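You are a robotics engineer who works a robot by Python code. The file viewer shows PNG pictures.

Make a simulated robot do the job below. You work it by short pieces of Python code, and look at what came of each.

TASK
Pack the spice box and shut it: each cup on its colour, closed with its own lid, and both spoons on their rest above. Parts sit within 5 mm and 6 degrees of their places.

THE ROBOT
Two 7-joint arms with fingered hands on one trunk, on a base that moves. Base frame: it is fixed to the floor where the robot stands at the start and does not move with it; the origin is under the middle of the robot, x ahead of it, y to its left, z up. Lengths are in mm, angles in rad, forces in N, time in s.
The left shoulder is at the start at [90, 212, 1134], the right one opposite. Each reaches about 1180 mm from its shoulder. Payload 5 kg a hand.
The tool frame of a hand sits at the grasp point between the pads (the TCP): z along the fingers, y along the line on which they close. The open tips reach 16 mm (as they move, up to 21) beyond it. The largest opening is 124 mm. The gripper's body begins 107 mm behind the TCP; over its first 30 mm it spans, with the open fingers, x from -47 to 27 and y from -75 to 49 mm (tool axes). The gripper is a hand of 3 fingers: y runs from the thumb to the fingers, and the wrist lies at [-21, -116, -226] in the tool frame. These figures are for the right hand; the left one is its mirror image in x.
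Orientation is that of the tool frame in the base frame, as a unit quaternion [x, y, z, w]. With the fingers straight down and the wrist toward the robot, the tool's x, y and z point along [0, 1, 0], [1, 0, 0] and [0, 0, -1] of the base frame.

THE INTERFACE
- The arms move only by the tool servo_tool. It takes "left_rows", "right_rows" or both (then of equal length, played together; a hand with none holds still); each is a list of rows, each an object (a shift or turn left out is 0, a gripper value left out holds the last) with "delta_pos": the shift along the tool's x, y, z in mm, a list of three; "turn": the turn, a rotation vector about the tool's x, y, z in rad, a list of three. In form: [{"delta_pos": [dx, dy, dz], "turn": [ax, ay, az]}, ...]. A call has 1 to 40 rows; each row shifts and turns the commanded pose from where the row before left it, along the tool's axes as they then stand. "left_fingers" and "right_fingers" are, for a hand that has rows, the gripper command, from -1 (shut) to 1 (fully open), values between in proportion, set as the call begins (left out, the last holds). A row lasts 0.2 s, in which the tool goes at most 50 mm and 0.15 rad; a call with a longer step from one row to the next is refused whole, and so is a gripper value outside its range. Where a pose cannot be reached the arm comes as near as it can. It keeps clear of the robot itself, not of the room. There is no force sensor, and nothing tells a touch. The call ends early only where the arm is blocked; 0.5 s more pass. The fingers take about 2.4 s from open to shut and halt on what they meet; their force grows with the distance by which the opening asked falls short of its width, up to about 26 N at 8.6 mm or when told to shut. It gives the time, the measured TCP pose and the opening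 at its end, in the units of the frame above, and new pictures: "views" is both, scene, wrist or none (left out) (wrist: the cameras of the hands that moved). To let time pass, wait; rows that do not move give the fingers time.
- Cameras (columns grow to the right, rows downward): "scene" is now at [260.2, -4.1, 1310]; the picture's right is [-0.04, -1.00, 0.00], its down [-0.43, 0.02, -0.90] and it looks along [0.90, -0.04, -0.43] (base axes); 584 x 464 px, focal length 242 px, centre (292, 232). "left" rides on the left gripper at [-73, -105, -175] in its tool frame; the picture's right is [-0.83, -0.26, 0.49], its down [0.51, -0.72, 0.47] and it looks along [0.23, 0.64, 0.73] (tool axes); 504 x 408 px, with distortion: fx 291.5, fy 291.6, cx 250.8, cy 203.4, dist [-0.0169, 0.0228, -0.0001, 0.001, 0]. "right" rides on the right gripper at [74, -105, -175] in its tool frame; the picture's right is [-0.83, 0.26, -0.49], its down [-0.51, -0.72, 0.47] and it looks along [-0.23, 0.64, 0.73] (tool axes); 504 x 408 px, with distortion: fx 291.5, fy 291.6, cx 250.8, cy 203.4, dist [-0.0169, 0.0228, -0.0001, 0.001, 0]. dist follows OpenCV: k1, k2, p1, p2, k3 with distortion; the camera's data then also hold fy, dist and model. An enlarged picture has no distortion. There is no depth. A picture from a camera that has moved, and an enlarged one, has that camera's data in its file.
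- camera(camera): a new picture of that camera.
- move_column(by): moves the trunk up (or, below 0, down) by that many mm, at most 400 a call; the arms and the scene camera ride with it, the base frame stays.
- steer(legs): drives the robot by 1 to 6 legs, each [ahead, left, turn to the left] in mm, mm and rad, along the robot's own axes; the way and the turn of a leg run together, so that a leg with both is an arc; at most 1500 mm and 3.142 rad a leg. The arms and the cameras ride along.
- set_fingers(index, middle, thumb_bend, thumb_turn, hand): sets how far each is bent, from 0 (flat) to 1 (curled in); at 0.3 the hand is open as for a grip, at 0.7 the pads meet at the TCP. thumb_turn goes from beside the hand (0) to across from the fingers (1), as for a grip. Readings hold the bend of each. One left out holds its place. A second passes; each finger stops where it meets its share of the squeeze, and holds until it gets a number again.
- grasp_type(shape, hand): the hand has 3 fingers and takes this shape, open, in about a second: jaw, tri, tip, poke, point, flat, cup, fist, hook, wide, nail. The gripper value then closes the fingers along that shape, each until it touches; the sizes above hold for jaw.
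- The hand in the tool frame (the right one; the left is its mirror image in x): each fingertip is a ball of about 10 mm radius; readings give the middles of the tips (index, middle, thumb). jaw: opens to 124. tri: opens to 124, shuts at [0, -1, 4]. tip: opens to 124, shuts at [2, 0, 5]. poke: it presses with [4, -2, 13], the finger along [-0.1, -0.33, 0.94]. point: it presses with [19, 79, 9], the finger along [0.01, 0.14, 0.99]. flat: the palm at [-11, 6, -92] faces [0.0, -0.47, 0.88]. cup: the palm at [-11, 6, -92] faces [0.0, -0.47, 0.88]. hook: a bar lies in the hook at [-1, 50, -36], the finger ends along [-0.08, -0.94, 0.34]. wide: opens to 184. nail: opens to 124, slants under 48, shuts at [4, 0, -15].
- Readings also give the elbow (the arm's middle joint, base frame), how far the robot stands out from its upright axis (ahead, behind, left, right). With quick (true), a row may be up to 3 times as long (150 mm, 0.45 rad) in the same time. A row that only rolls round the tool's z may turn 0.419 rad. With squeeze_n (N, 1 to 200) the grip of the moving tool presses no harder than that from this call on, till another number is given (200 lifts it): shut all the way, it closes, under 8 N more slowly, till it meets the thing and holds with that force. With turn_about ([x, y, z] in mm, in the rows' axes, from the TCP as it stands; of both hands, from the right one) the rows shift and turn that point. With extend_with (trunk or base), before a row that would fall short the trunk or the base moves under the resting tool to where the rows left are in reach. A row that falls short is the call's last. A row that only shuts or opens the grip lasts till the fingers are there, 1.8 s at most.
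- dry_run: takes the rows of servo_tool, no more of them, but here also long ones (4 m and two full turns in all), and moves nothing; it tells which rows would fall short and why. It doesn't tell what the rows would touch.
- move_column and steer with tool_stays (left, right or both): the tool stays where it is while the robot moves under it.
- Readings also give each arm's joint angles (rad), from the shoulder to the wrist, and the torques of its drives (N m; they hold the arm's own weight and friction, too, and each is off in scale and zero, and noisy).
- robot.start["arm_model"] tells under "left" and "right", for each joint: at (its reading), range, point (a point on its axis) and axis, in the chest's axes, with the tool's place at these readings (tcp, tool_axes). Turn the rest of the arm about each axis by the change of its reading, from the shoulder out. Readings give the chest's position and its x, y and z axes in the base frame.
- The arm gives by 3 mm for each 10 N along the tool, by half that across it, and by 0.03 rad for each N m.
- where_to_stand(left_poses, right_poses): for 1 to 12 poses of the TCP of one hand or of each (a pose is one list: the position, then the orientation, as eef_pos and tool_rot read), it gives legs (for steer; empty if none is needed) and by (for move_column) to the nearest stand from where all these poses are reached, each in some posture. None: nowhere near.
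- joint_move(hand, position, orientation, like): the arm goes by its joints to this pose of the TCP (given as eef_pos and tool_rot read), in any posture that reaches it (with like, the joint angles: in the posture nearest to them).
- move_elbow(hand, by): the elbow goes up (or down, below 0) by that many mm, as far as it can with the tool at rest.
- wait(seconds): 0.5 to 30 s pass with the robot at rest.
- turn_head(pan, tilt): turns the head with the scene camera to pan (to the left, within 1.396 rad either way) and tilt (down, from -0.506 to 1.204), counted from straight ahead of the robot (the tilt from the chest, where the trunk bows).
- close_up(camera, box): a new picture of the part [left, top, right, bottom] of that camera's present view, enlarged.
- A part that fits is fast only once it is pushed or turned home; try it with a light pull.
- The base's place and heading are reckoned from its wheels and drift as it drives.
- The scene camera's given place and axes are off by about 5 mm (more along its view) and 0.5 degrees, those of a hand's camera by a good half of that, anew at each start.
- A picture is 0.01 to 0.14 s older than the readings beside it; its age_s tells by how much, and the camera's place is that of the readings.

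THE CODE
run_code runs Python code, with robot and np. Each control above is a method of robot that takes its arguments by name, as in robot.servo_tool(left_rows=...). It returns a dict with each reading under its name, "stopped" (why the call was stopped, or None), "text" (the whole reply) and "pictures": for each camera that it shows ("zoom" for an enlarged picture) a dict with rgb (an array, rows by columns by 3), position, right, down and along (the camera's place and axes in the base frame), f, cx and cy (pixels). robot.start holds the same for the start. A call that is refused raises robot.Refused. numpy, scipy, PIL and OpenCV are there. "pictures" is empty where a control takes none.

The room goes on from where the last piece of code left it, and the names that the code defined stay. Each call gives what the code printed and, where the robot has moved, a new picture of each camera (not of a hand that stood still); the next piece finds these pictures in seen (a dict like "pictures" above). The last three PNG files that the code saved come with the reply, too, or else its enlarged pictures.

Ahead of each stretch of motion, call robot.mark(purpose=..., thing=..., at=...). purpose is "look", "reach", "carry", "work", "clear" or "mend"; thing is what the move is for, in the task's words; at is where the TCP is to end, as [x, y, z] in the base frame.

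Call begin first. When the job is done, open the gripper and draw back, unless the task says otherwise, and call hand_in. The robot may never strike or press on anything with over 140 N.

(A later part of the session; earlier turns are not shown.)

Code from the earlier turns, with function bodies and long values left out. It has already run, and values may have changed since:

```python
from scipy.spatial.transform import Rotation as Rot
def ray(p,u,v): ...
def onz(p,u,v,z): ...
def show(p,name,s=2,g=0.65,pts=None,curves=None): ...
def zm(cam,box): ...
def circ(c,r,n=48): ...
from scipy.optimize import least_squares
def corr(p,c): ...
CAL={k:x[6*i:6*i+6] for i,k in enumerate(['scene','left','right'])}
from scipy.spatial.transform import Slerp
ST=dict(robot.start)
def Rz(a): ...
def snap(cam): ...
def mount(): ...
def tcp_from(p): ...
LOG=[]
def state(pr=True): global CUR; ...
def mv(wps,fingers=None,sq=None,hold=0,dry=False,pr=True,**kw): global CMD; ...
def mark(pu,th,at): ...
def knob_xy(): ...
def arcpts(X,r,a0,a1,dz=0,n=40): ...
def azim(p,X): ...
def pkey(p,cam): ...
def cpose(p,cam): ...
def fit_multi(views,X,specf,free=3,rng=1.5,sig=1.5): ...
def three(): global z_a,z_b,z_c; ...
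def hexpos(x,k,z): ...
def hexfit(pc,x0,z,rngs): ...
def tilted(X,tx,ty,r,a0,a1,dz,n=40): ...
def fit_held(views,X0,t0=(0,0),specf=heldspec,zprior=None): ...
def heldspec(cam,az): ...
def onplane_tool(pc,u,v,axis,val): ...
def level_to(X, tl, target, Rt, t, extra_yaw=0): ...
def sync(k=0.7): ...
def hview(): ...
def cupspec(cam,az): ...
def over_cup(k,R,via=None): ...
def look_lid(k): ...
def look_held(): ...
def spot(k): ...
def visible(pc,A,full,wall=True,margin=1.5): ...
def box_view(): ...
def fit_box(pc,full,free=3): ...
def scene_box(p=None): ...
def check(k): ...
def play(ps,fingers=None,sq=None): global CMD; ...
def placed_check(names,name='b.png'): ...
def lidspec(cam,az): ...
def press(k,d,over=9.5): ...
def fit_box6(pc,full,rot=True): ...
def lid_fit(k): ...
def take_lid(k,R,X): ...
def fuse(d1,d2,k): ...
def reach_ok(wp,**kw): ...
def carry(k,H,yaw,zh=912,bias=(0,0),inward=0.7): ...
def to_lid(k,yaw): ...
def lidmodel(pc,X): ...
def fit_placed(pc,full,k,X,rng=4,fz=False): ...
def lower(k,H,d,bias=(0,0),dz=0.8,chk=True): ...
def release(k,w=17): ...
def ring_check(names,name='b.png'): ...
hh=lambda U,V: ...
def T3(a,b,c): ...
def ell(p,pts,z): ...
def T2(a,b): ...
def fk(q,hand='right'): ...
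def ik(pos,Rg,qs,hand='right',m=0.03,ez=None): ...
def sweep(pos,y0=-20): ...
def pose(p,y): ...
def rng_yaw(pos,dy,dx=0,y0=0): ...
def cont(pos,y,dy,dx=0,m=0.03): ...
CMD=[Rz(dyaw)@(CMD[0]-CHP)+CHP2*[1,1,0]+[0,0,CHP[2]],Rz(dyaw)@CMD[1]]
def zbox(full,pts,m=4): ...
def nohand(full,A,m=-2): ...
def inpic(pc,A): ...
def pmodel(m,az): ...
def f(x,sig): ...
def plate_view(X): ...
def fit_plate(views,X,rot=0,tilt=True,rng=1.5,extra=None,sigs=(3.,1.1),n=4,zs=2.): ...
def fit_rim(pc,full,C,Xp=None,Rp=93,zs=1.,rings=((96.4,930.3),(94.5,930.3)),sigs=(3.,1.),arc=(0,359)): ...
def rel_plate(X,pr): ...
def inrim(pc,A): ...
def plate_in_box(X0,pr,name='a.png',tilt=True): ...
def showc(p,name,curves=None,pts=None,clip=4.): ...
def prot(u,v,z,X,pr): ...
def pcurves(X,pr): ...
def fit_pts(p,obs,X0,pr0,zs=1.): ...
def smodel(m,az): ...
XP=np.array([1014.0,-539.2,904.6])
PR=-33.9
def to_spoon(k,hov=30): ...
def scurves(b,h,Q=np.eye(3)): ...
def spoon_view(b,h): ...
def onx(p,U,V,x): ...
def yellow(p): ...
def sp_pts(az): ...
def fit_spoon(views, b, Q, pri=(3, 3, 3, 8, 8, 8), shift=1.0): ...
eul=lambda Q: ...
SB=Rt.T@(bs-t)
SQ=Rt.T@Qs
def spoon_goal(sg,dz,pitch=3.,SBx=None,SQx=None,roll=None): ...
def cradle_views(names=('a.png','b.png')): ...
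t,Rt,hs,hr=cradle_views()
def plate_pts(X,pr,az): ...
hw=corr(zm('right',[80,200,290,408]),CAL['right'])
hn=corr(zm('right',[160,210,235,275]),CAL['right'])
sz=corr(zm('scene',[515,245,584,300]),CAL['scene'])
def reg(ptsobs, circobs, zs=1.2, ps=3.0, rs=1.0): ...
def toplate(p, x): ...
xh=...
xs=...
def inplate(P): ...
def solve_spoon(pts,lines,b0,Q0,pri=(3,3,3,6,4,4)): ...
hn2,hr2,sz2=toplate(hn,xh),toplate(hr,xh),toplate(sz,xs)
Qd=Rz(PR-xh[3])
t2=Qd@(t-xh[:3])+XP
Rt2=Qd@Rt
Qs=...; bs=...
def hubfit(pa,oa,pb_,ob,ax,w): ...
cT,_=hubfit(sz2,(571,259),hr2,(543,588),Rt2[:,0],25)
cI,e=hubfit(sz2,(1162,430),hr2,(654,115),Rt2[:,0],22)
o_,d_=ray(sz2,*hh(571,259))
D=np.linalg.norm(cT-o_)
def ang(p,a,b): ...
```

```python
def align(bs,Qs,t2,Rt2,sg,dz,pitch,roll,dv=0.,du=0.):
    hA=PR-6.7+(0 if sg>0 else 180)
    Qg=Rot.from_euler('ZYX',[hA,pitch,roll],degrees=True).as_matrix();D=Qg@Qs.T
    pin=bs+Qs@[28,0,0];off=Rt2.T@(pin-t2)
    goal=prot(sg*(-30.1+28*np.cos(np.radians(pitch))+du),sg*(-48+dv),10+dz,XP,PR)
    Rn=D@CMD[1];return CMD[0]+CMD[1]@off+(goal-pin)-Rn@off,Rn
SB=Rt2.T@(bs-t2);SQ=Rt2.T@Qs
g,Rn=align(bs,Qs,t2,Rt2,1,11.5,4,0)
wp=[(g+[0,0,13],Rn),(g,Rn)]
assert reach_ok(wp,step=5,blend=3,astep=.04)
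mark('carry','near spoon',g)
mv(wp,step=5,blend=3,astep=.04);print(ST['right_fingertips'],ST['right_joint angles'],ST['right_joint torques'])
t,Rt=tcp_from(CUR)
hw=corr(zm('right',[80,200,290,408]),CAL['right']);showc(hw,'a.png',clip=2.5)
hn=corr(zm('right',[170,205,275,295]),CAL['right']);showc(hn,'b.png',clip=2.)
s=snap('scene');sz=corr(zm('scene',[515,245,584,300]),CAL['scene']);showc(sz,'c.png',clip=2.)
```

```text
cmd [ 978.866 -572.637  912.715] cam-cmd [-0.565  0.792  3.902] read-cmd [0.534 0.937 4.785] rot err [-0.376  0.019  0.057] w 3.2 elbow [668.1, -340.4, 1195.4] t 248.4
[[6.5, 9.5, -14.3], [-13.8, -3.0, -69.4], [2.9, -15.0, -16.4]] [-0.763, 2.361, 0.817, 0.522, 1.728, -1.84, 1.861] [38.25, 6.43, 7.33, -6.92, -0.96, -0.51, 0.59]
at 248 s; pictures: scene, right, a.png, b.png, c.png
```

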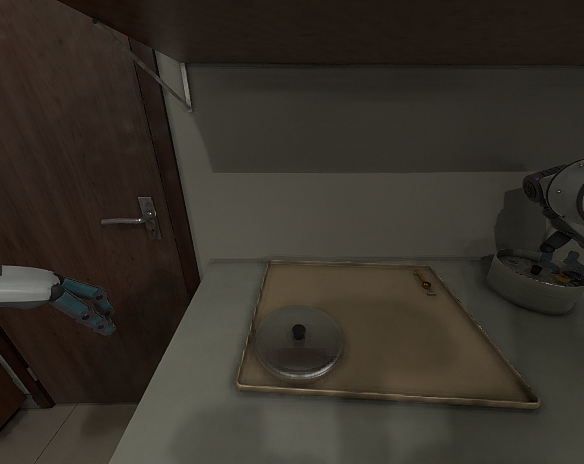

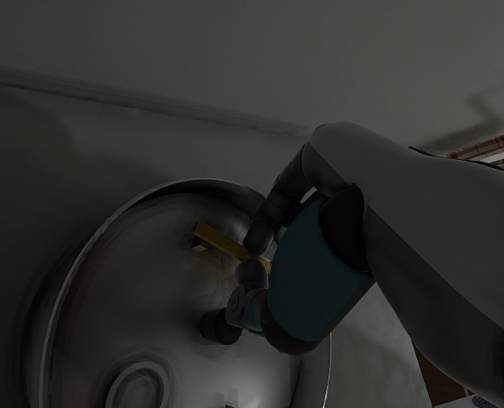

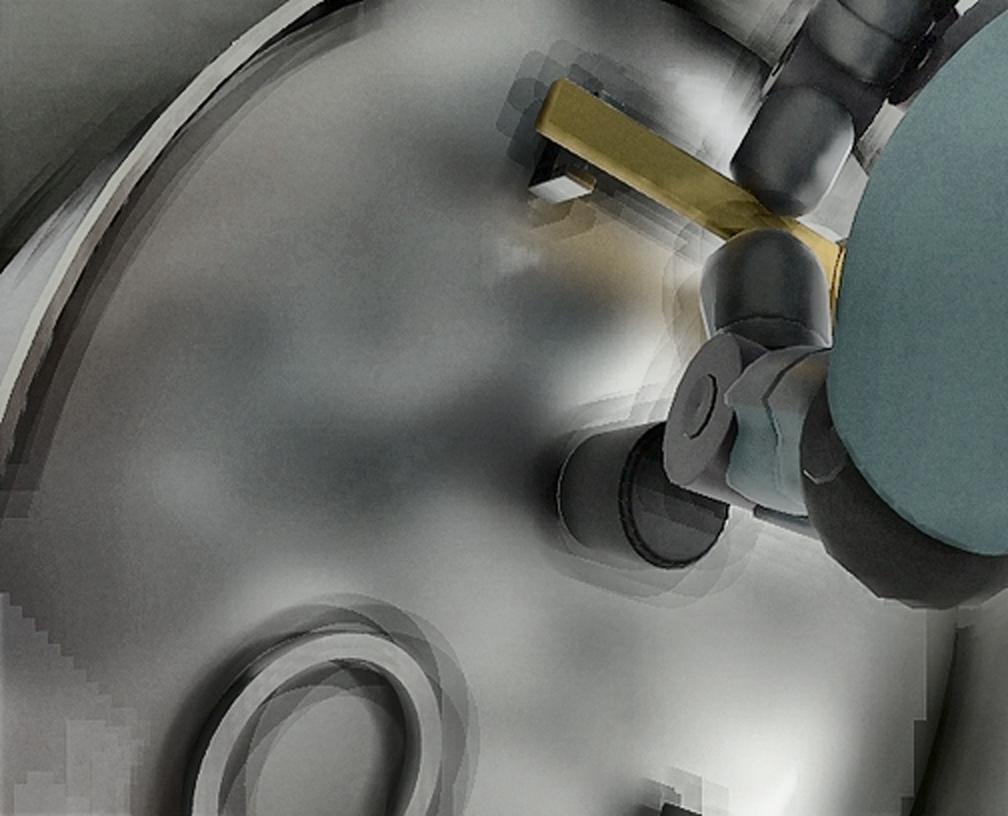

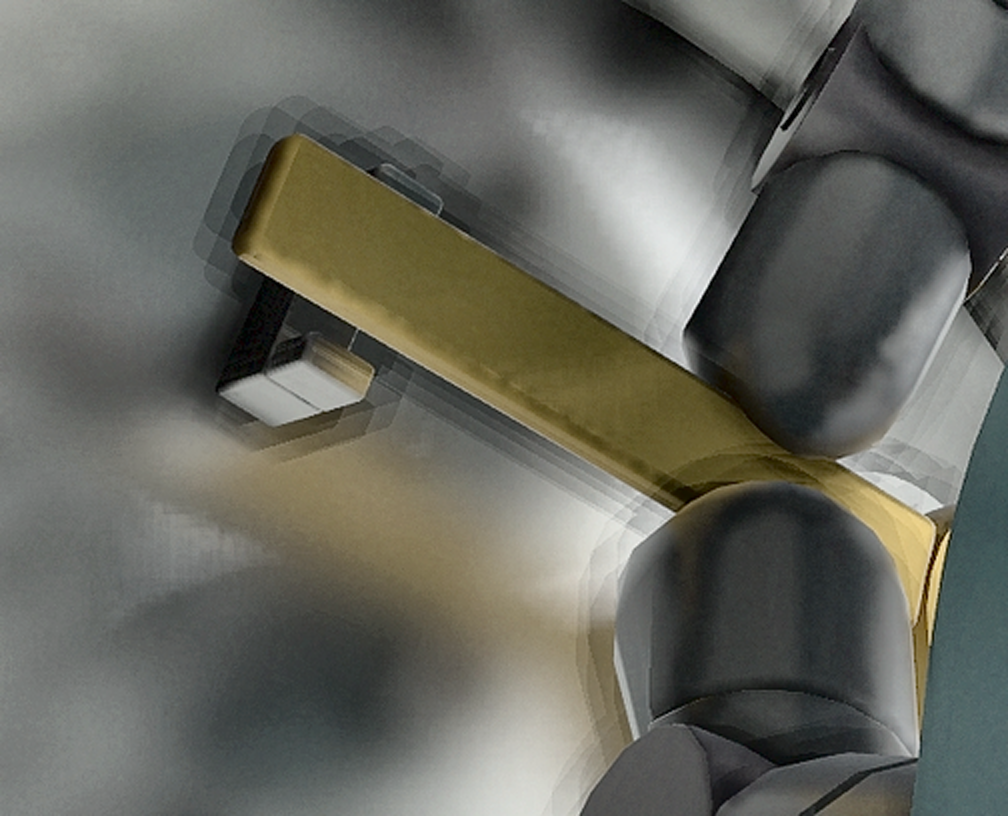

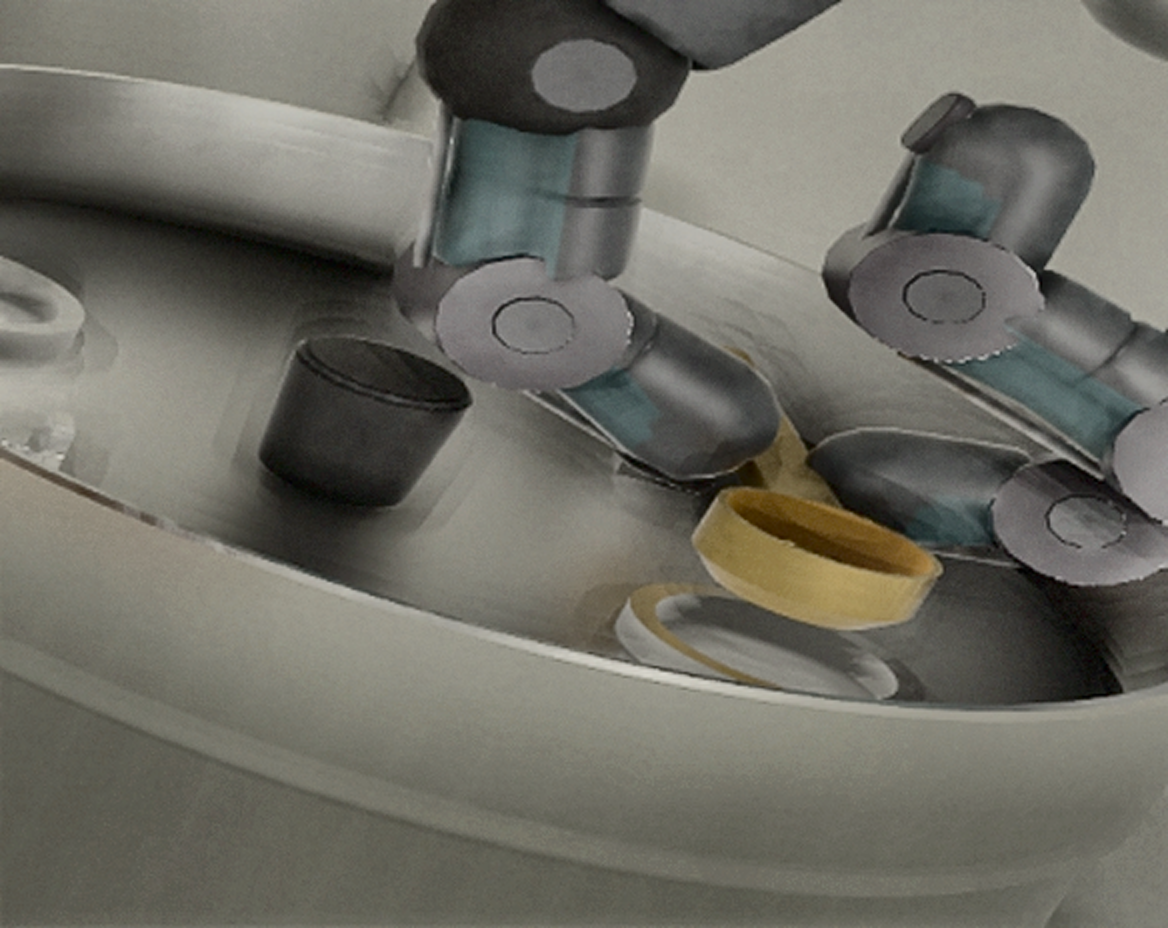

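```python
xh=reg([(hn,(32.1,-40.5,11),(341,356)),(hn,(35.1,-39.2,0),(219,388)),(hn,(29.1,-39.2,0),(276,426)),(hn,(35.,-56.7,10.8),(383,165)),(hn,(29.2,-56.7,10.8),(443,201))],
  [(hw,(0,0,21.),10.6,[(620,490),(640,550),(675,567),(715,545),(727,515),(635,440)]),(hw,(30.1,48,5),16.5,[(345,632),(405,655),(440,730),(255,675),(200,765)]),(hw,(30.1,48,5),13.4,[(350,660),(400,690),(420,750),(265,700),(222,775)])])
xs=reg([(sz,(0,0,21.2),(383,372)),(sz,(-30.1,-48,5),(774,647)),(sz,(32.1,-40.5,11),(658,404))],[])
hn2,hw2,sz2=toplate(hn,xh),toplate(hw,xh),toplate(sz,xs)
Qd=Rz(PR-xh[3]);t2=Qd@(t-xh[:3])+XP;Rt2=Qd@Rt
bs,Qs=solve_spoon([(sz2,(0,0,0),(829,534)),(sz2,(75.2,-4.3,-.8),(748,352)),(hn2,(75,-4.2,-.9),(299,135)),(hn2,(75.2,4.3,-3.3),(235,253)),(hn2,(12.6,-4.2,-.9),(935,520))],
  [(hn2,(-4.4,-.9),(690,370)),(hn2,(4.5,-3.3),(680,510))],t2+Rt2@SB,Rt2@SQ)
print('SB',Rt2.T@(bs-t2),SB,eul(SQ.T@Rt2.T@Qs))
cT,e=hubfit(sz2,(534,325),hw2,(700,406),Rt2[:,0],25);print('thumb hub',inplate(cT),e)
cI,e=hubfit(sz2,(1087,521),hn2,(803,88),Rt2[:,0],22);print('index hub',inplate(cI),Rt2.T@(cI-t2),e)
for n,v in(('idx hub2',[7,41,-47.6]),('mid hub2 -x',[-26,32,-36]),('mid hub2 +x',[-4,32,-36])): print(n,inplate(t2+Rt2@np.array(v)))
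show(zm('right',[235,150,330,240]),'a.png',g=.4)
print([ (np.round(l[2]-l[0],1)) for l in LOG[-8:]])
```

```text
plate [1015.396 -541.372  906.312  -33.549] [-0.5  0.6  0.1 -0.2  0.5 -0.1 -0.2 -0.1 -0.4  0.2  0.4  0.1  0.1  0.1 -0.2  0.6  0.  -0.2 -0.  -0.1 -0.3 -0.1 -0.3  0.1 -0.3 -0.2]
plate [1013.47  -536.649  904.785  -32.854] [ 0.  -0.6  0.4 -0.8 -0.4  1.4]
res [ 0.1  0.1 -0.7 -0.   0.   0.2  0.1 -0.5  0.1  0.2  0.1 -0.3]
bowl [-29.402 -47.099  24.784] pinch [ -1.459 -46.565  23.079] notch [ 32.671 -45.913  20.997] eul [ 1.095  3.491 -1.684]
SB [-23.598   0.116  -9.195] [-23.742  -0.529  -9.755] [ 0.809 -0.431 -1.454]
thumb hub [-1.835 -9.06  37.637] [-1.2 -0.   0.5 -0.7]
index hub [ -1.537 -76.566  26.958] [  4.37   27.235 -20.679] [-0.2  0.   0.1 -0.1]
idx hub2 [  6.262 -93.058  51.214]
mid hub2 -x [-27.8   -81.34   48.573]
mid hub2 +x [ -6.454 -82.419  43.362]
[array([-1.6, -0.3,  0. ]), array([-1.1,  0.3, -0.3]), array([-1.6, -0.1,  0.9]), array([0.6, 0. , 0.7]), array([-0.2,  0.3,  0.9]), array([-0.1,  0.3,  0.4]), array([-0.9,  0. ,  2. ]), array([0.5, 0.9, 4.8])]
at 248 s; pictures: a.png
```

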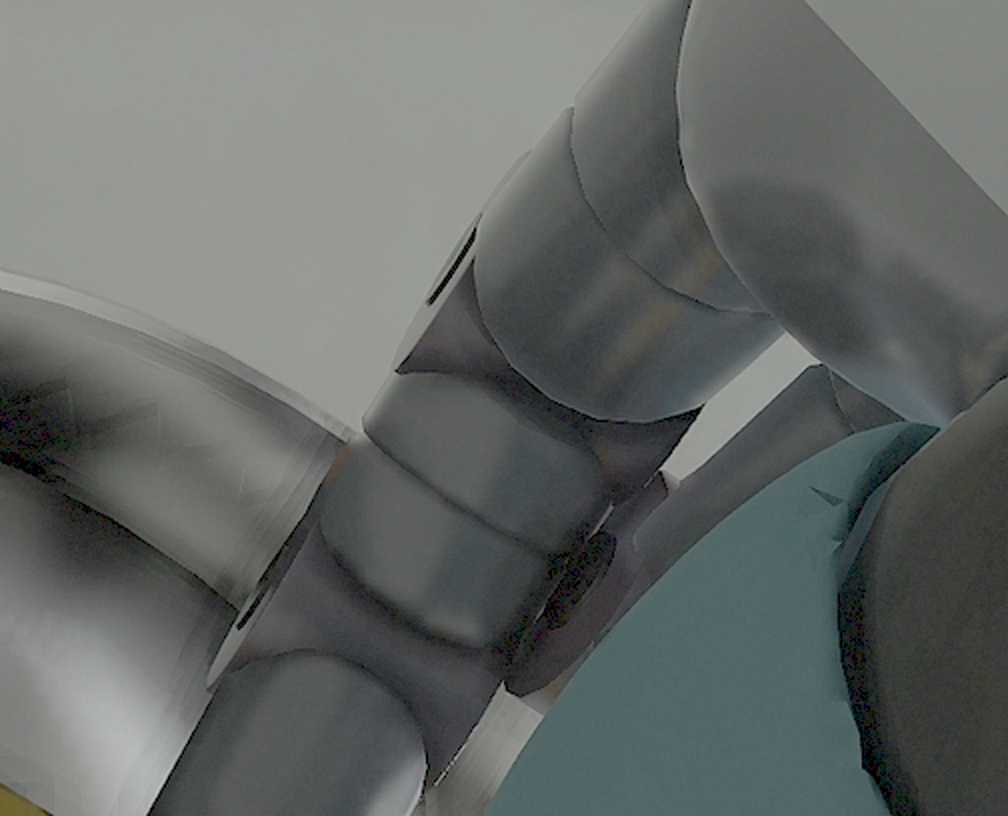

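```python
SB=Rt2.T@(bs-t2);SQ=Rt2.T@Qs
g,Rn=align(bs,Qs,t2,Rt2,1,9.7,4.5,-1.7);print(g-CMD[0])
play([(CMD[0]+(g-CMD[0])*f,Slerp([0,1],Rot.from_matrix([CMD[1],Rn]))(f).as_matrix()) for f in(.5,1)])
print(ST['right_fingertips'],ST['right_joint angles'],ST['right_joint torques'])
t,Rt=tcp_from(CUR)
hw=corr(zm('right',[80,200,290,408]),CAL['right']);showc(hw,'a.png',clip=2.5)
hn=corr(zm('right',[170,205,275,295]),CAL['right']);showc(hn,'b.png',clip=2.)
s=snap('scene');sz=corr(zm('scene',[515,245,584,300]),CAL['scene']);showc(sz,'c.png',clip=2.)
```

```text
[-1.576 -0.362 -3.25 ]
cmd [ 977.29  -572.999  909.465] cam-cmd [-1.942  1.18   5.466] read-cmd [0.21  1.799 4.235] rot err [-0.904  0.069  0.249] w 2.3 elbow [680.0, -333.7, 1185.0] t 249.3
[[7.2, 7.3, -16.0], [-13.8, -3.0, -69.4], [1.5, -15.3, -16.5]] [-0.787, 2.381, 0.819, 0.471, 1.737, -1.859, 1.847] [35.78, 3.08, 5.92, -6.46, -0.67, -0.77, 0.5]
at 249 s; pictures: scene, a.png, b.png, c.png
```

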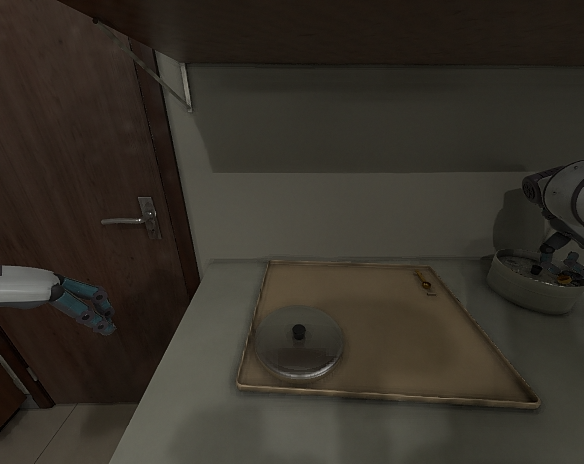

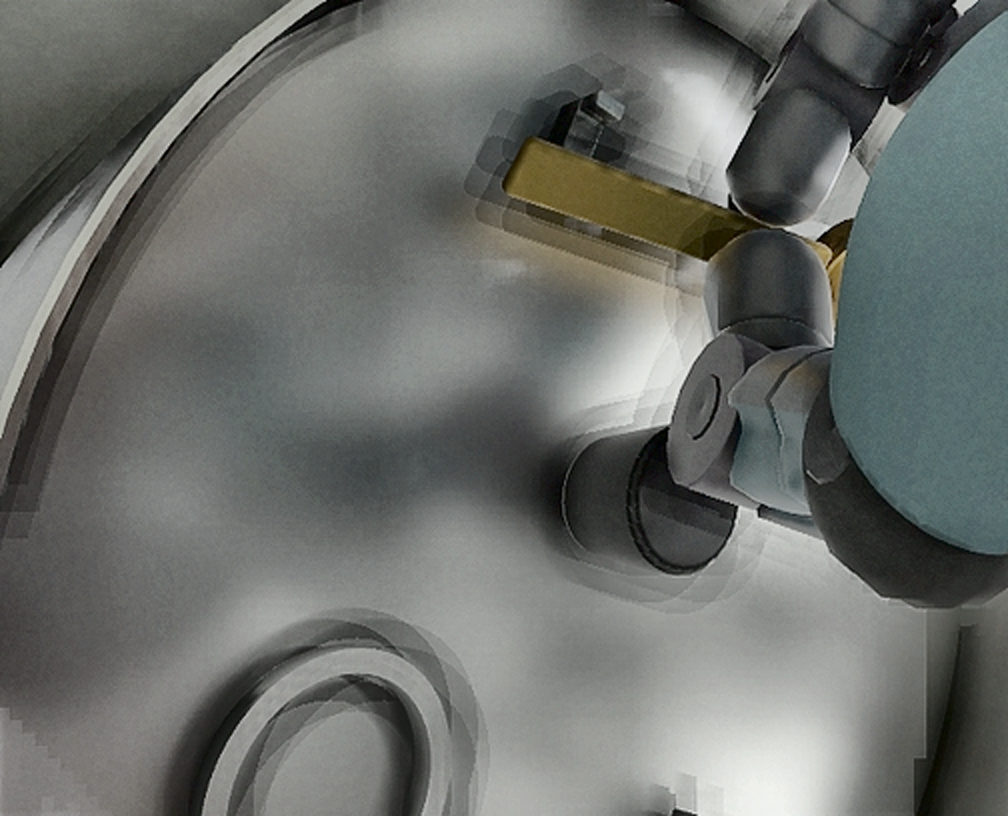

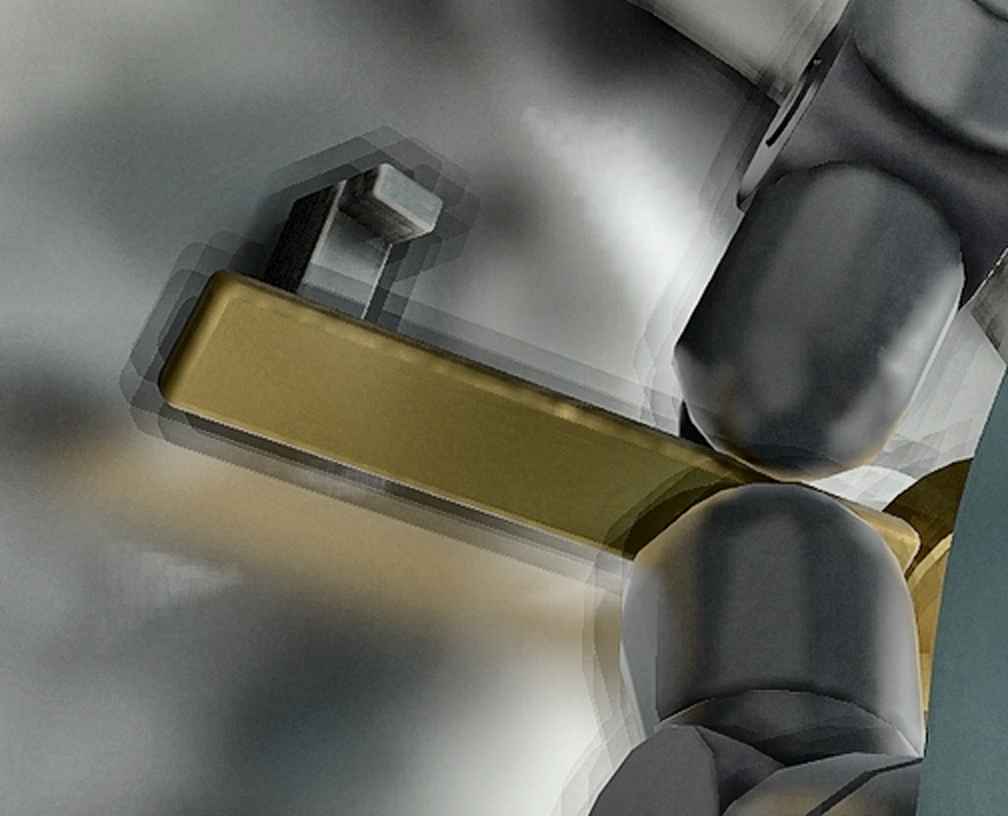

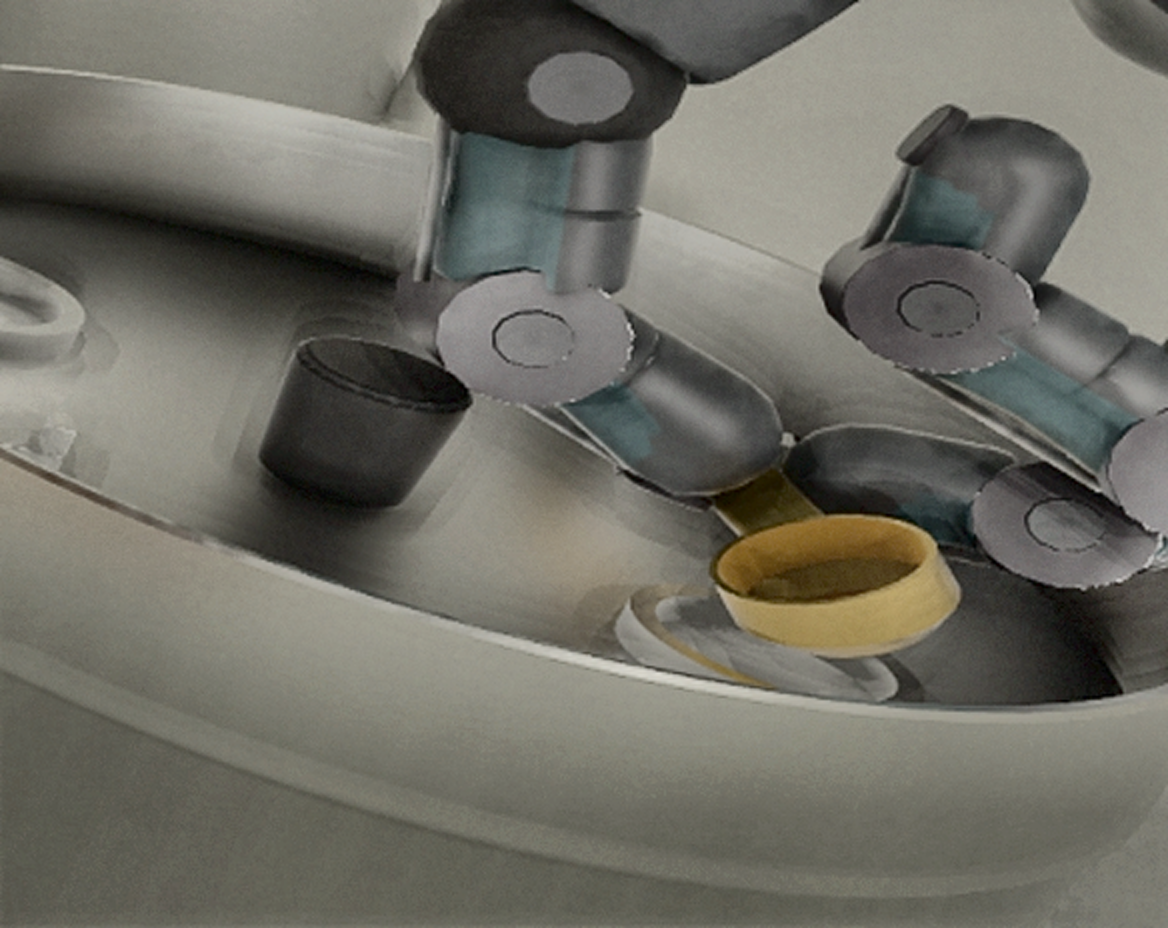

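```python
xh=reg([(hn,(32.1,-55.5,11),(405,196)),(hn,(35.,-56.7,10.8),(383,163)),(hn,(29.2,-56.7,10.8),(441,199))],
  [(hw,(0,0,21.),10.6,[(627,495),(645,555),(682,573),(722,550),(735,518),(643,443)]),(hw,(30.1,48,5),16.5,[(355,648),(412,670),(447,745),(262,692),(207,780)]),(hw,(30.1,48,5),13.4,[(358,676),(408,705),(427,765),(272,716),(229,790)])])
xs=reg([(sz,(0,0,21.2),(383,373)),(sz,(-30.1,-48,5),(774,648)),(sz,(32.1,-40.5,11),(658,405))],[])
hn2,hw2,sz2=toplate(hn,xh),toplate(hw,xh),toplate(sz,xs)
Qd=Rz(PR-xh[3]);t2=Qd@(t-xh[:3])+XP;Rt2=Qd@Rt
Qi=Rt2@SQ@Rot.from_euler('ZYX',[8,0,-30],degrees=True).as_matrix();bi=t2+Rt2@(SB+SQ@[28,0,0])-Qi@[28,0,0]
def solve_spoon(pts,lines,b0,Q0,pri=(3,3,3,6,4,4),rim=()):
    c=np.array([28,0,-2.]);T=lambda x,A:(Rot.from_rotvec(np.radians(x[3:6])).apply(np.array(A,float)-c)+c)@Q0.T+b0+x[:3]
    CC=circ([0,0,0],12.4,360)
    def f(x):
        e=[]
        for p,m,o in pts:
            o_,d_=ray(p,*hh(*o));v=T(x,m)-o_;v=v-d_*(v@d_)/(d_@d_);e+=[v@p['right'],v@p['down']]
        for p,(y,z),o in lines:
            o_,d_=ray(p,*hh(*o));a=T(x,[0,y,z]);n=np.cross(T(x,[1,y,z])-a,d_);e.append((a-o_)@n/np.linalg.norm(n))
        for p,o in rim:
            o_,d_=ray(p,*hh(*o));v=T(x,CC)-o_;v=v-np.outer(v@d_,d_)/(d_@d_);e.append(np.linalg.norm(v,axis=1).min())
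        return np.r_[np.array(e)/.3,x/pri]
    o=least_squares(f,np.zeros(6),diff_step=None,x_scale=1.);x=o.x;print('res',np.round(o.fun[:-6]*.3,1))
    b=T(x,[0,0,0]);Q=Q0@Rot.from_rotvec(np.radians(x[3:6])).as_matrix()
    print('bowl',inplate(b),'pinch',inplate(b+Q@[28,0,-2.4]),'notch',inplate(b+Q@[62.2,0,-2.4]),'eul',eul(Rz(-(PR-6.7))@Q));return b,Q
bs,Qs=solve_spoon([(sz2,(0,0,0),(824,558)),(hn2,(75,-4.2,-2),(222,271)),(hn2,(75,4.2,-2),(163,398)),(hn2,(12.8,-4.2,-1.5),(916,530))],
  [(hn2,(-4.5,-2),(680,437)),(hn2,(4.5,-2),(632,560)),(sz2,(-4.5,-2),(790,478)),(sz2,(4.5,-2),(722,512))],bi,Qi,pri=(4,4,4,15,10,10),
  rim=[(sz2,q) for q in((712,575),(937,541),(830,515),(815,603),(760,528),(900,518),(750,600),(890,586))])
showc(sz2,'a.png',pcurves(XP,PR)+[sp_pts(170)[0]@Qs.T+bs],clip=2.);showc(hn2,'b.png',pcurves(XP,PR)+[sp_pts(50)[0]@Qs.T+bs],clip=2.)
print('tips',[inplate(t2+Rt2@np.array(v)) for v in ST['right_fingertips']])
cI,e=hubfit(sz2,(1065,524),hn2,(791,103),Rt2[:,0],22);print('index hub',inplate(cI),Rt2.T@(cI-t2),e)
low=lambda P:inplate(P[np.argmin(P[:,2])])
print('bowl low',low(circ([0,0,-10],8.5)@Qs.T+bs),low(circ([0,0,-6.4],12.4)@Qs.T+bs),'handle low',inplate(bs+Qs@[62.2,4.5,-4]),inplate(bs+Qs@[62.2,-4.5,-4]))
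```

```text
plate [1013.786 -541.455  906.642  -33.525] [-0.1  0.  -0.3  0.1 -0.3  0.3  0.4  0.2  0.1  0.  -0.2  0.6 -0.  -0.2 -0.1 -0.1 -0.3 -0.2 -0.2  0.  -0.2 -0.2]
plate [1013.296 -536.762  904.792  -32.859] [ 0.  -0.6  0.4 -0.8 -0.4  1.4]
res [-0.  -0.   0.   0.7  0.2 -0.7 -0.3  0.3  0.4 -0.8  0.7 -0.2  0.1  0.1  0.3  0.1  0.1  0.   0.3  0.4]
bowl [-29.227 -47.787  20.809] pinch [ -1.612 -44.325  16.91 ] notch [ 31.97  -38.329  14.483] eul [ 10.122   4.069 -37.018]
tips [array([  0.437, -57.272,  21.393]), array([ -6.057, -50.762,  78.961]), array([ -2.956, -34.494,  25.021])]
index hub [ -1.763 -74.852  25.762] [  5.163  24.62  -21.374] [-0.1  0.   0.  -0.1]
bowl low [-29.174 -47.059   7.705] [-29.56  -41.79    8.213] handle low [ 31.23  -35.79   10.506] [ 32.871 -42.797  15.911]
at 249 s; pictures: a.png, b.png
```

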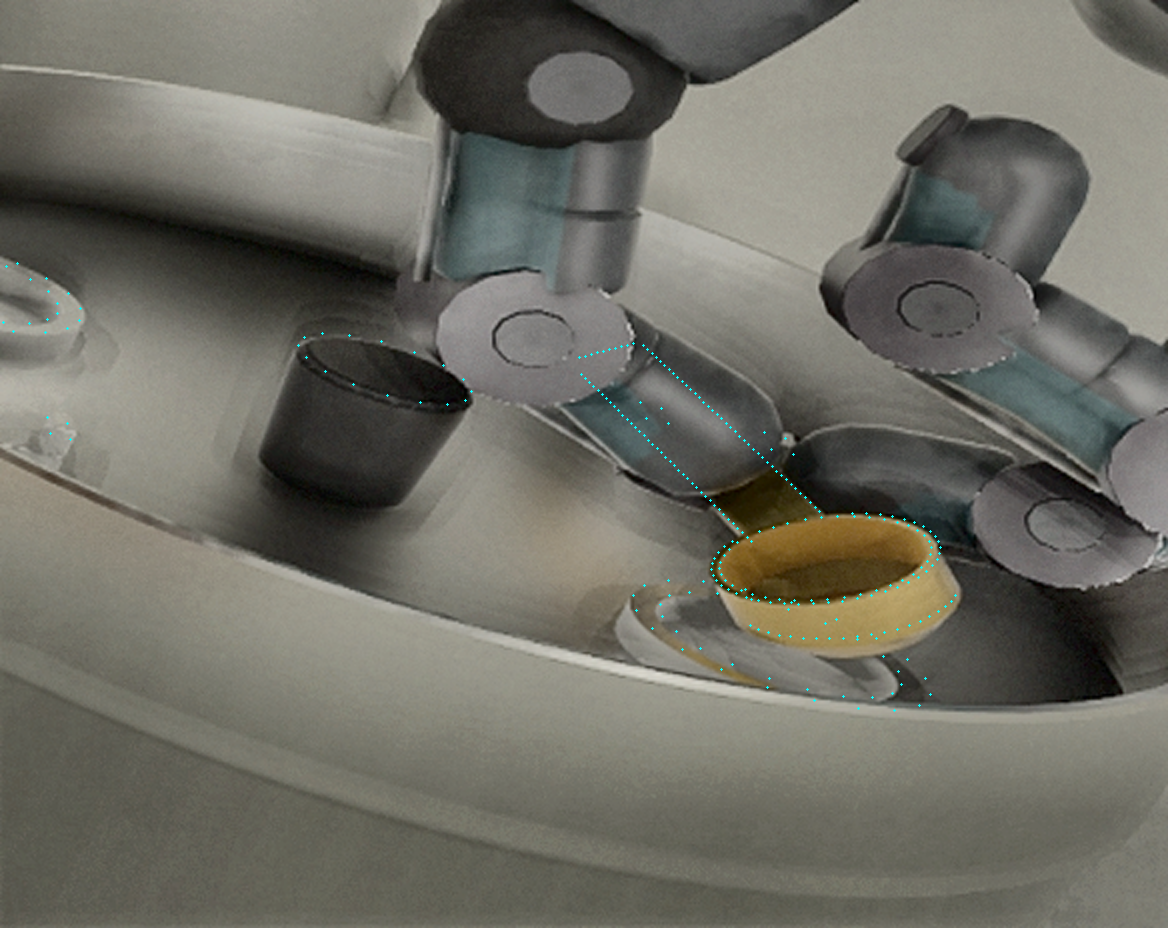

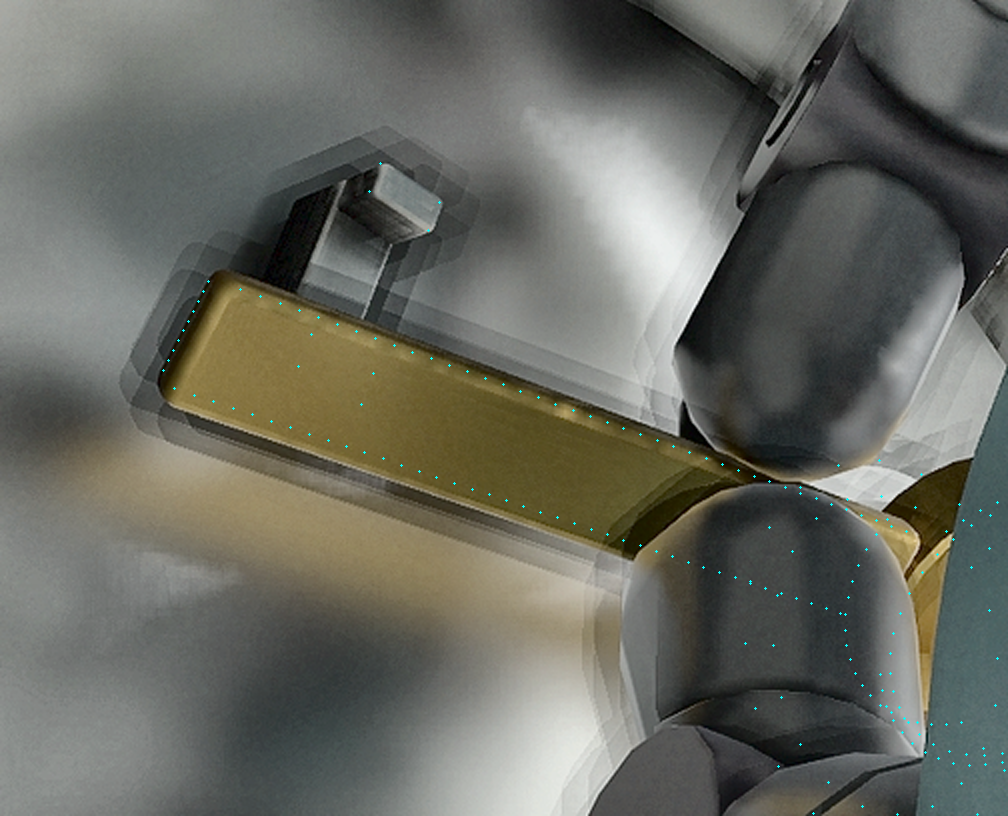

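```python
mark('mend','near spoon, turned in the pinch when the finger met the rim',CMD[0]+[0,0,6])
g0=CMD[0].copy();R=CMD[1]
play([(g0+[0,0,z],R) for z in(2,4,6.5)])
print(ST['right_fingertips'],ST['right_joint angles'],ST['right_joint torques'])
def three():
    global t,Rt,hw,hn,sz
    t,Rt=tcp_from(CUR)
    hw=corr(zm('right',[80,200,290,408]),CAL['right']);showc(hw,'a.png',clip=2.5)
    hn=corr(zm('right',[170,205,275,295]),CAL['right']);showc(hn,'b.png',clip=2.)
    s=snap('scene');sz=corr(zm('scene',[515,245,584,300]),CAL['scene']);showc(sz,'c.png',clip=2.)
three()
```

```text
cmd [ 977.29  -572.999  915.965] cam-cmd [-2.464 -0.063  0.391] read-cmd [-2.59   0.199  1.935] rot err [-0.543 -0.004 -0.006] w 1.3 elbow [674.0, -336.0, 1185.3] t 250.2
[[7.4, 7.9, -15.4], [-13.8, -3.0, -69.4], [1.5, -15.3, -16.5]] [-0.78, 2.375, 0.82, 0.476, 1.738, -1.862, 1.845] [40.2, 6.11, 6.75, -8.2, -0.88, -0.82, 0.66]
at 250 s; pictures: scene, a.png, b.png, c.png
```

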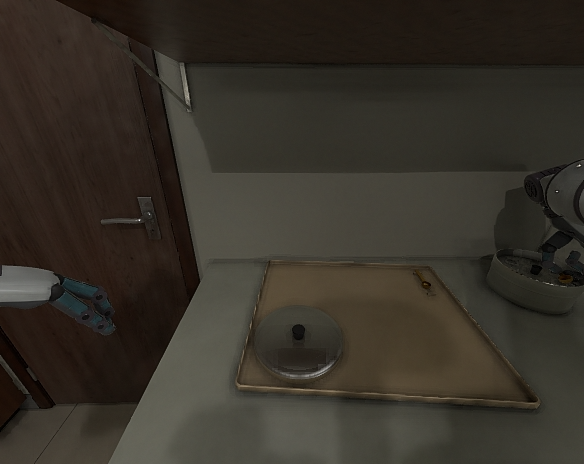

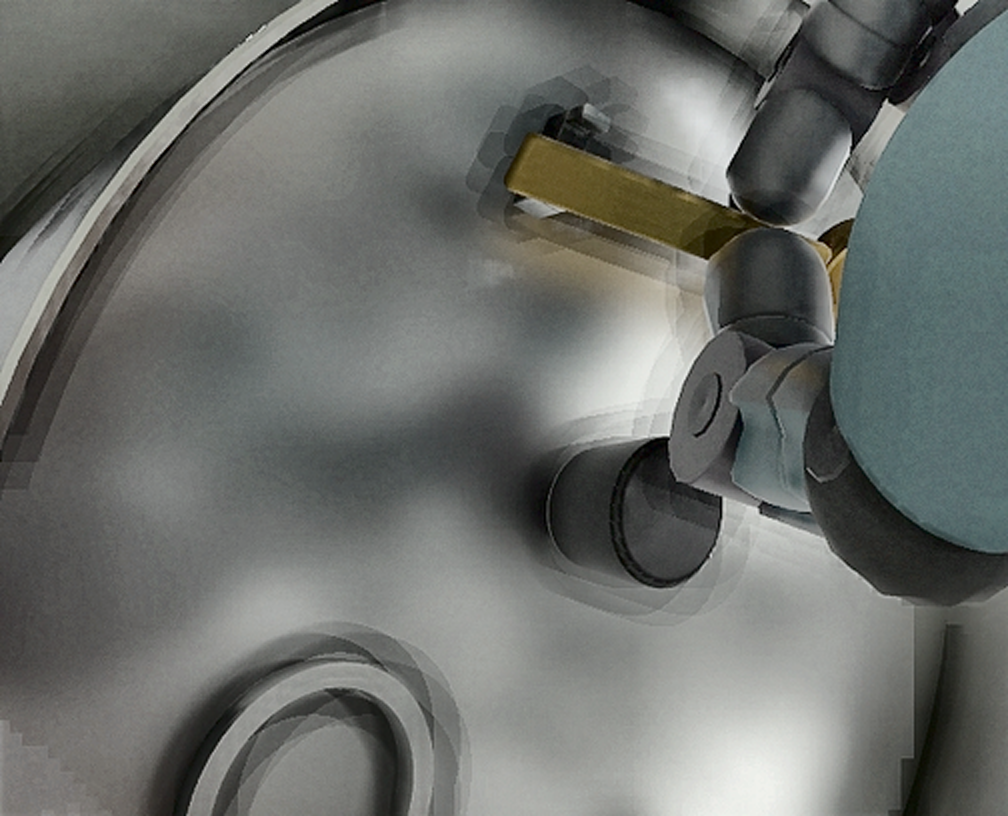

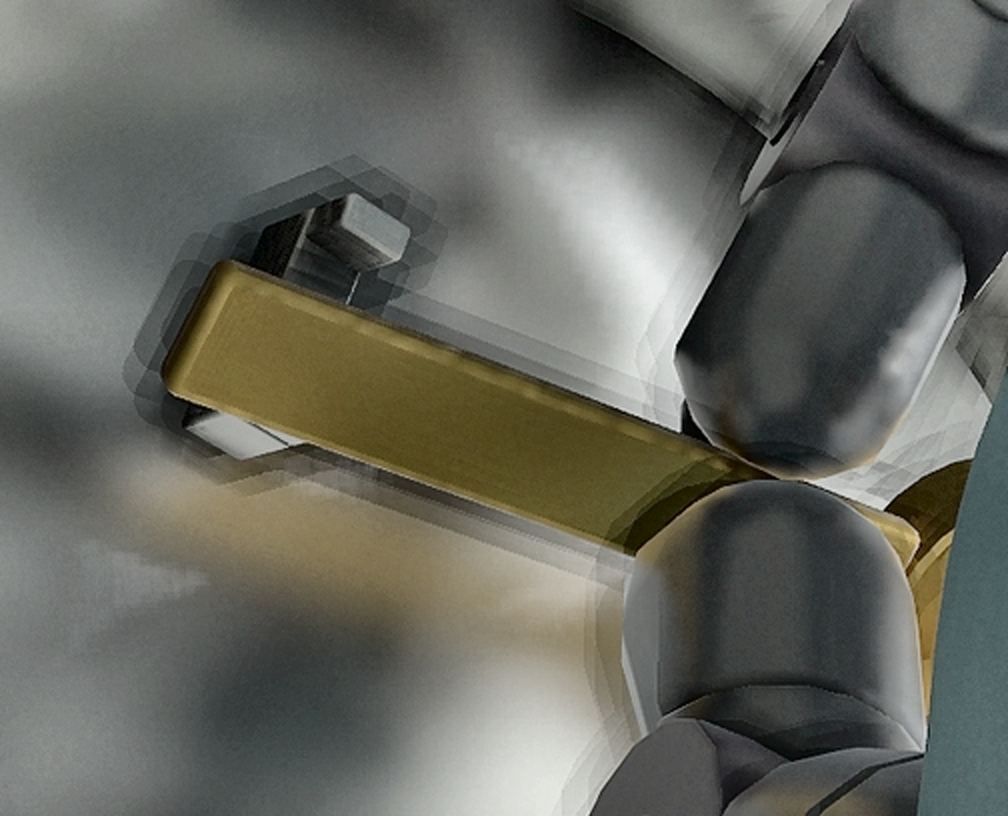

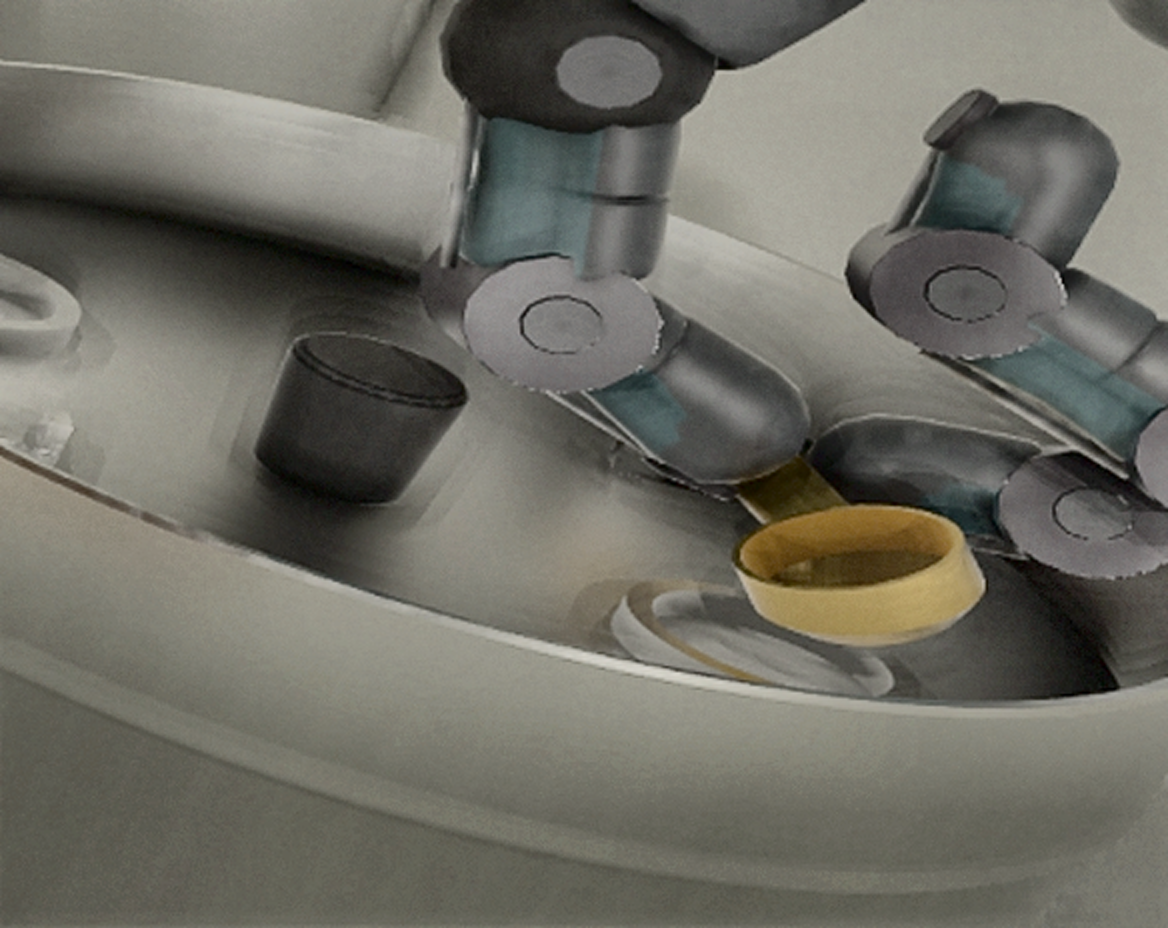

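```python
xh=reg([(hn,(32.1,-55.5,11),(374,227)),(hn,(35.,-56.7,10.8),(351,193)),(hn,(29.2,-56.7,10.8),(410,231)),(hn,(35.1,-39.2,0),(183,424)),(hn,(29.1,-39.2,0),(242,461))],
  [(hw,(0,0,21.),10.6,[(611,510),(628,567),(667,587),(706,565),(721,528),(628,458)]),(hw,(30.1,48,5),16.5,[(340,661),(398,684),(433,758),(248,705),(193,793)]),(hw,(30.1,48,5),13.4,[(343,689),(393,718),(413,778),(258,729),(215,803)])])
xs=reg([(sz,(0,0,21.2),(379,369)),(sz,(-30.1,-48,5),(770,644)),(sz,(32.1,-40.5,11),(654,401))],[])
def reframe():
    global hn2,hw2,sz2,t2,Rt2
    hn2,hw2,sz2=toplate(hn,xh),toplate(hw,xh),toplate(sz,xs)
    Qd=Rz(PR-xh[3]);t2=Qd@(t-xh[:3])+XP;Rt2=Qd@Rt
SB=Rt2.T@(bs-t2);SQ=Rt2.T@Qs
reframe()
bs,Qs=solve_spoon([(sz2,(0,0,0),(847,547)),(hn2,(75.3,-4.7,-1.7),(225,261)),(hn2,(75.3,4.7,-1.7),(165,389)),(hn2,(12.8,-4.7,-1.5),(917,529))],
  [(hn2,(-5.1,-1.7),(680,432)),(hn2,(5.1,-1.7),(632,556)),(sz2,(-5.1,-1.7),(812,465)),(sz2,(5.1,-1.7),(745,499))],t2+Rt2@SB,Rt2@SQ,pri=(3,3,3,8,6,6),
  rim=[(sz2,q) for q in((735,562),(960,532),(853,505),(838,590),(783,516),(923,508),(773,587),(913,575))])
SB=Rt2.T@(bs-t2);SQ=Rt2.T@Qs;print(SB,eul(np.diag([1,-1,-1])@SQ))
print('tips',[inplate(t2+Rt2@np.array(v)) for v in ST['right_fingertips']])
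cI,e=hubfit(sz2,(1093,513),hn2,(797,103),Rt2[:,0],22);print('index hub',inplate(cI),Rt2.T@(cI-t2),e)
cT,e=hubfit(sz2,(561,325),hw2,(706,405),Rt2[:,0],25);print('thumb hub',inplate(cT),Rt2.T@(cT-t2),e)
def align2(yaw,pitch,roll,v,z,u=-2.1,sg=1):
    hA=PR-6.7+(0 if sg>0 else 180)
    Qg=Rot.from_euler('ZYX',[hA+yaw,pitch,roll],degrees=True).as_matrix();D=Qg@Qs.T
    pin=bs+Qs@[28,0,-1.7];off=Rt2.T@(pin-t2);goal=prot(sg*u,sg*v,z,XP,PR);Rn=D@CMD[1]
    W=lambda P:np.round(inplate(goal+D@(P-pin))*[sg,sg,1],1)
    print('bowl',W(bs),'notch',W(bs+Qs@[62.2,0,-1.7]),'idx hub1',W(cI),'idx hub2',W(t2+Rt2@[7,38,-49]),'thumb hub',W(cT))
    return CMD[0]+CMD[1]@off+(goal-pin)-Rn@off,Rn
e0=eul(Rz(-(PR-6.7))@Qs);p0=inplate(bs+Qs@[28,0,-1.7]);align2(*e0,p0[1],p0[2],p0[0])
for pt in(4,8,12):
    g,Rn=align2(-3.5,pt,e0[2],-45.9,p0[2]);print(pt,reach_ok([(g,Rn)],step=5,astep=.04))
```

```text
plate [1014.59  -541.273  905.094  -33.434] [-0.2  0.  -0.4  0.2 -0.4  0.2  0.2 -0.1  0.5 -0.1  0.4  0.2  0.1  0.2 -0.   0.5  0.2 -0.1  0.1  0.  -0.3  0.  -0.2  0.1 -0.1 -0.3]
plate [1013.33  -536.672  904.765  -32.873] [ 0.  -0.6  0.4 -0.8 -0.4  1.4]
res [-0.1 -0.1  0.2  0.3 -0.  -0.3 -0.1  0.   0.  -0.1  0.1  0.4  0.2  0.2  0.3  0.1  0.1  0.   0.2  0.3]
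bowl [-29.839 -49.709  23.368] pinch [ -2.189 -46.792  19.281] notch [ 31.496 -41.498  16.653] eul [  8.931   4.407 -35.991]
[-22.298   0.668  -6.794] [ 14.07   -8.633 -44.098]
tips [array([  0.24 , -59.883,  23.604]), array([ -6.028, -53.111,  81.906]), array([ -2.994, -36.558,  28.049])]
index hub [ -2.632 -77.283  28.482] [  4.639  25.036 -21.192] [-0.1  0.   0.  -0. ]
thumb hub [ -2.769 -12.434  38.536] [ -2.638 -40.115 -24.188] [-1.3 -0.   0.5 -0.8]
bowl [-29.8 -49.7  23.4] notch [ 31.5 -41.1  17.2] idx hub1 [ -2.6 -77.3  28.5] idx hub2 [  5.2 -93.2  53.6] thumb hub [ -2.8 -12.4  38.5]
bowl [-29.8 -43.2  23.2] notch [ 32.  -48.   17.5] idx hub1 [ -9.2 -76.   28.4] idx hub2 [ -5.2 -93.2  53.6] thumb hub [  4.5 -12.6  38.6]
4 True
bowl [-29.5 -43.2  25.1] notch [ 31.7 -48.   15.1] idx hub1 [ -8.6 -76.   28.8] idx hub2 [ -2.8 -93.3  53.6] thumb hub [  5.8 -12.7  38.2]
8 True
bowl [-29.1 -43.2  27. ] notch [ 31.3 -47.9  12.7] idx hub1 [ -8.  -76.1  29.1] idx hub2 [ -0.5 -93.5  53.3] thumb hub [  7.1 -12.8  37.7]
12 True
at 250 s; pictures: scene
```

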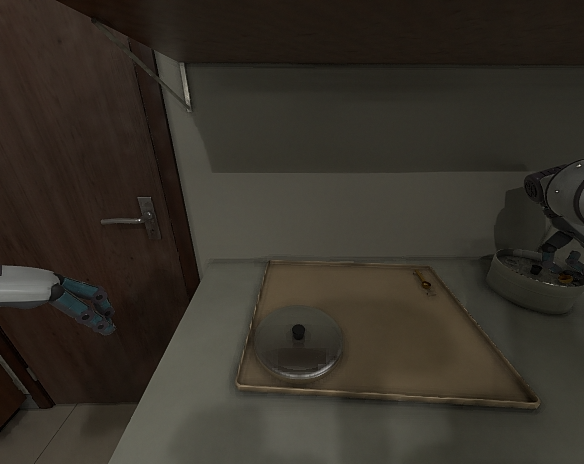

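```python
g,Rn=align2(-2.3,10,e0[2]-3,-46.3,18.6)
g1,R1=align2(-2.3,4.4,e0[2]-3,-46.3,19.8)
wp=[(g1,R1),(g,Rn)]
assert reach_ok(wp,step=3,blend=1,astep=.045)
mark('mend','near spoon, turned in the pinch when the finger met the rim',g)
mv(wp,step=3,blend=1,astep=.045);print(ST['right_fingertips'],ST['right_joint angles'],ST['right_joint torques'],ST['stands out'])
three()
```

```text
bowl [-29.4 -44.1  24.8] notch [ 31.6 -47.7  12.7] idx hub1 [ -7.4 -76.1  29.3] idx hub2 [ -0.2 -92.   54.6] thumb hub [  5.5 -12.   35. ]
bowl [-29.9 -44.1  23.3] notch [ 32.  -47.7  17.2] idx hub1 [ -8.4 -76.1  30. ] idx hub2 [ -3.7 -91.8  56. ] thumb hub [  3.9 -11.9  36.7]
cmd [ 977.144 -571.285  915.689] cam-cmd [-4.964 -0.095  2.447] read-cmd [-3.344  2.185  2.511] rot err [-2.588 -4.185  3.105] w 1.4 elbow [712.6, -289.5, 1140.7] t 252.5
[[6.0, 8.3, -15.1], [-13.8, -3.0, -69.4], [3.0, -14.1, -16.3]] [-0.922, 2.501, 0.901, 0.136, 1.71, -1.967, 1.782] [42.85, 3.47, 3.45, -6.88, -0.81, -0.74, 0.68] [929.0, 289.0, 774.0, 832.0]
at 252 s; pictures: scene, right, a.png, b.png, c.png
```

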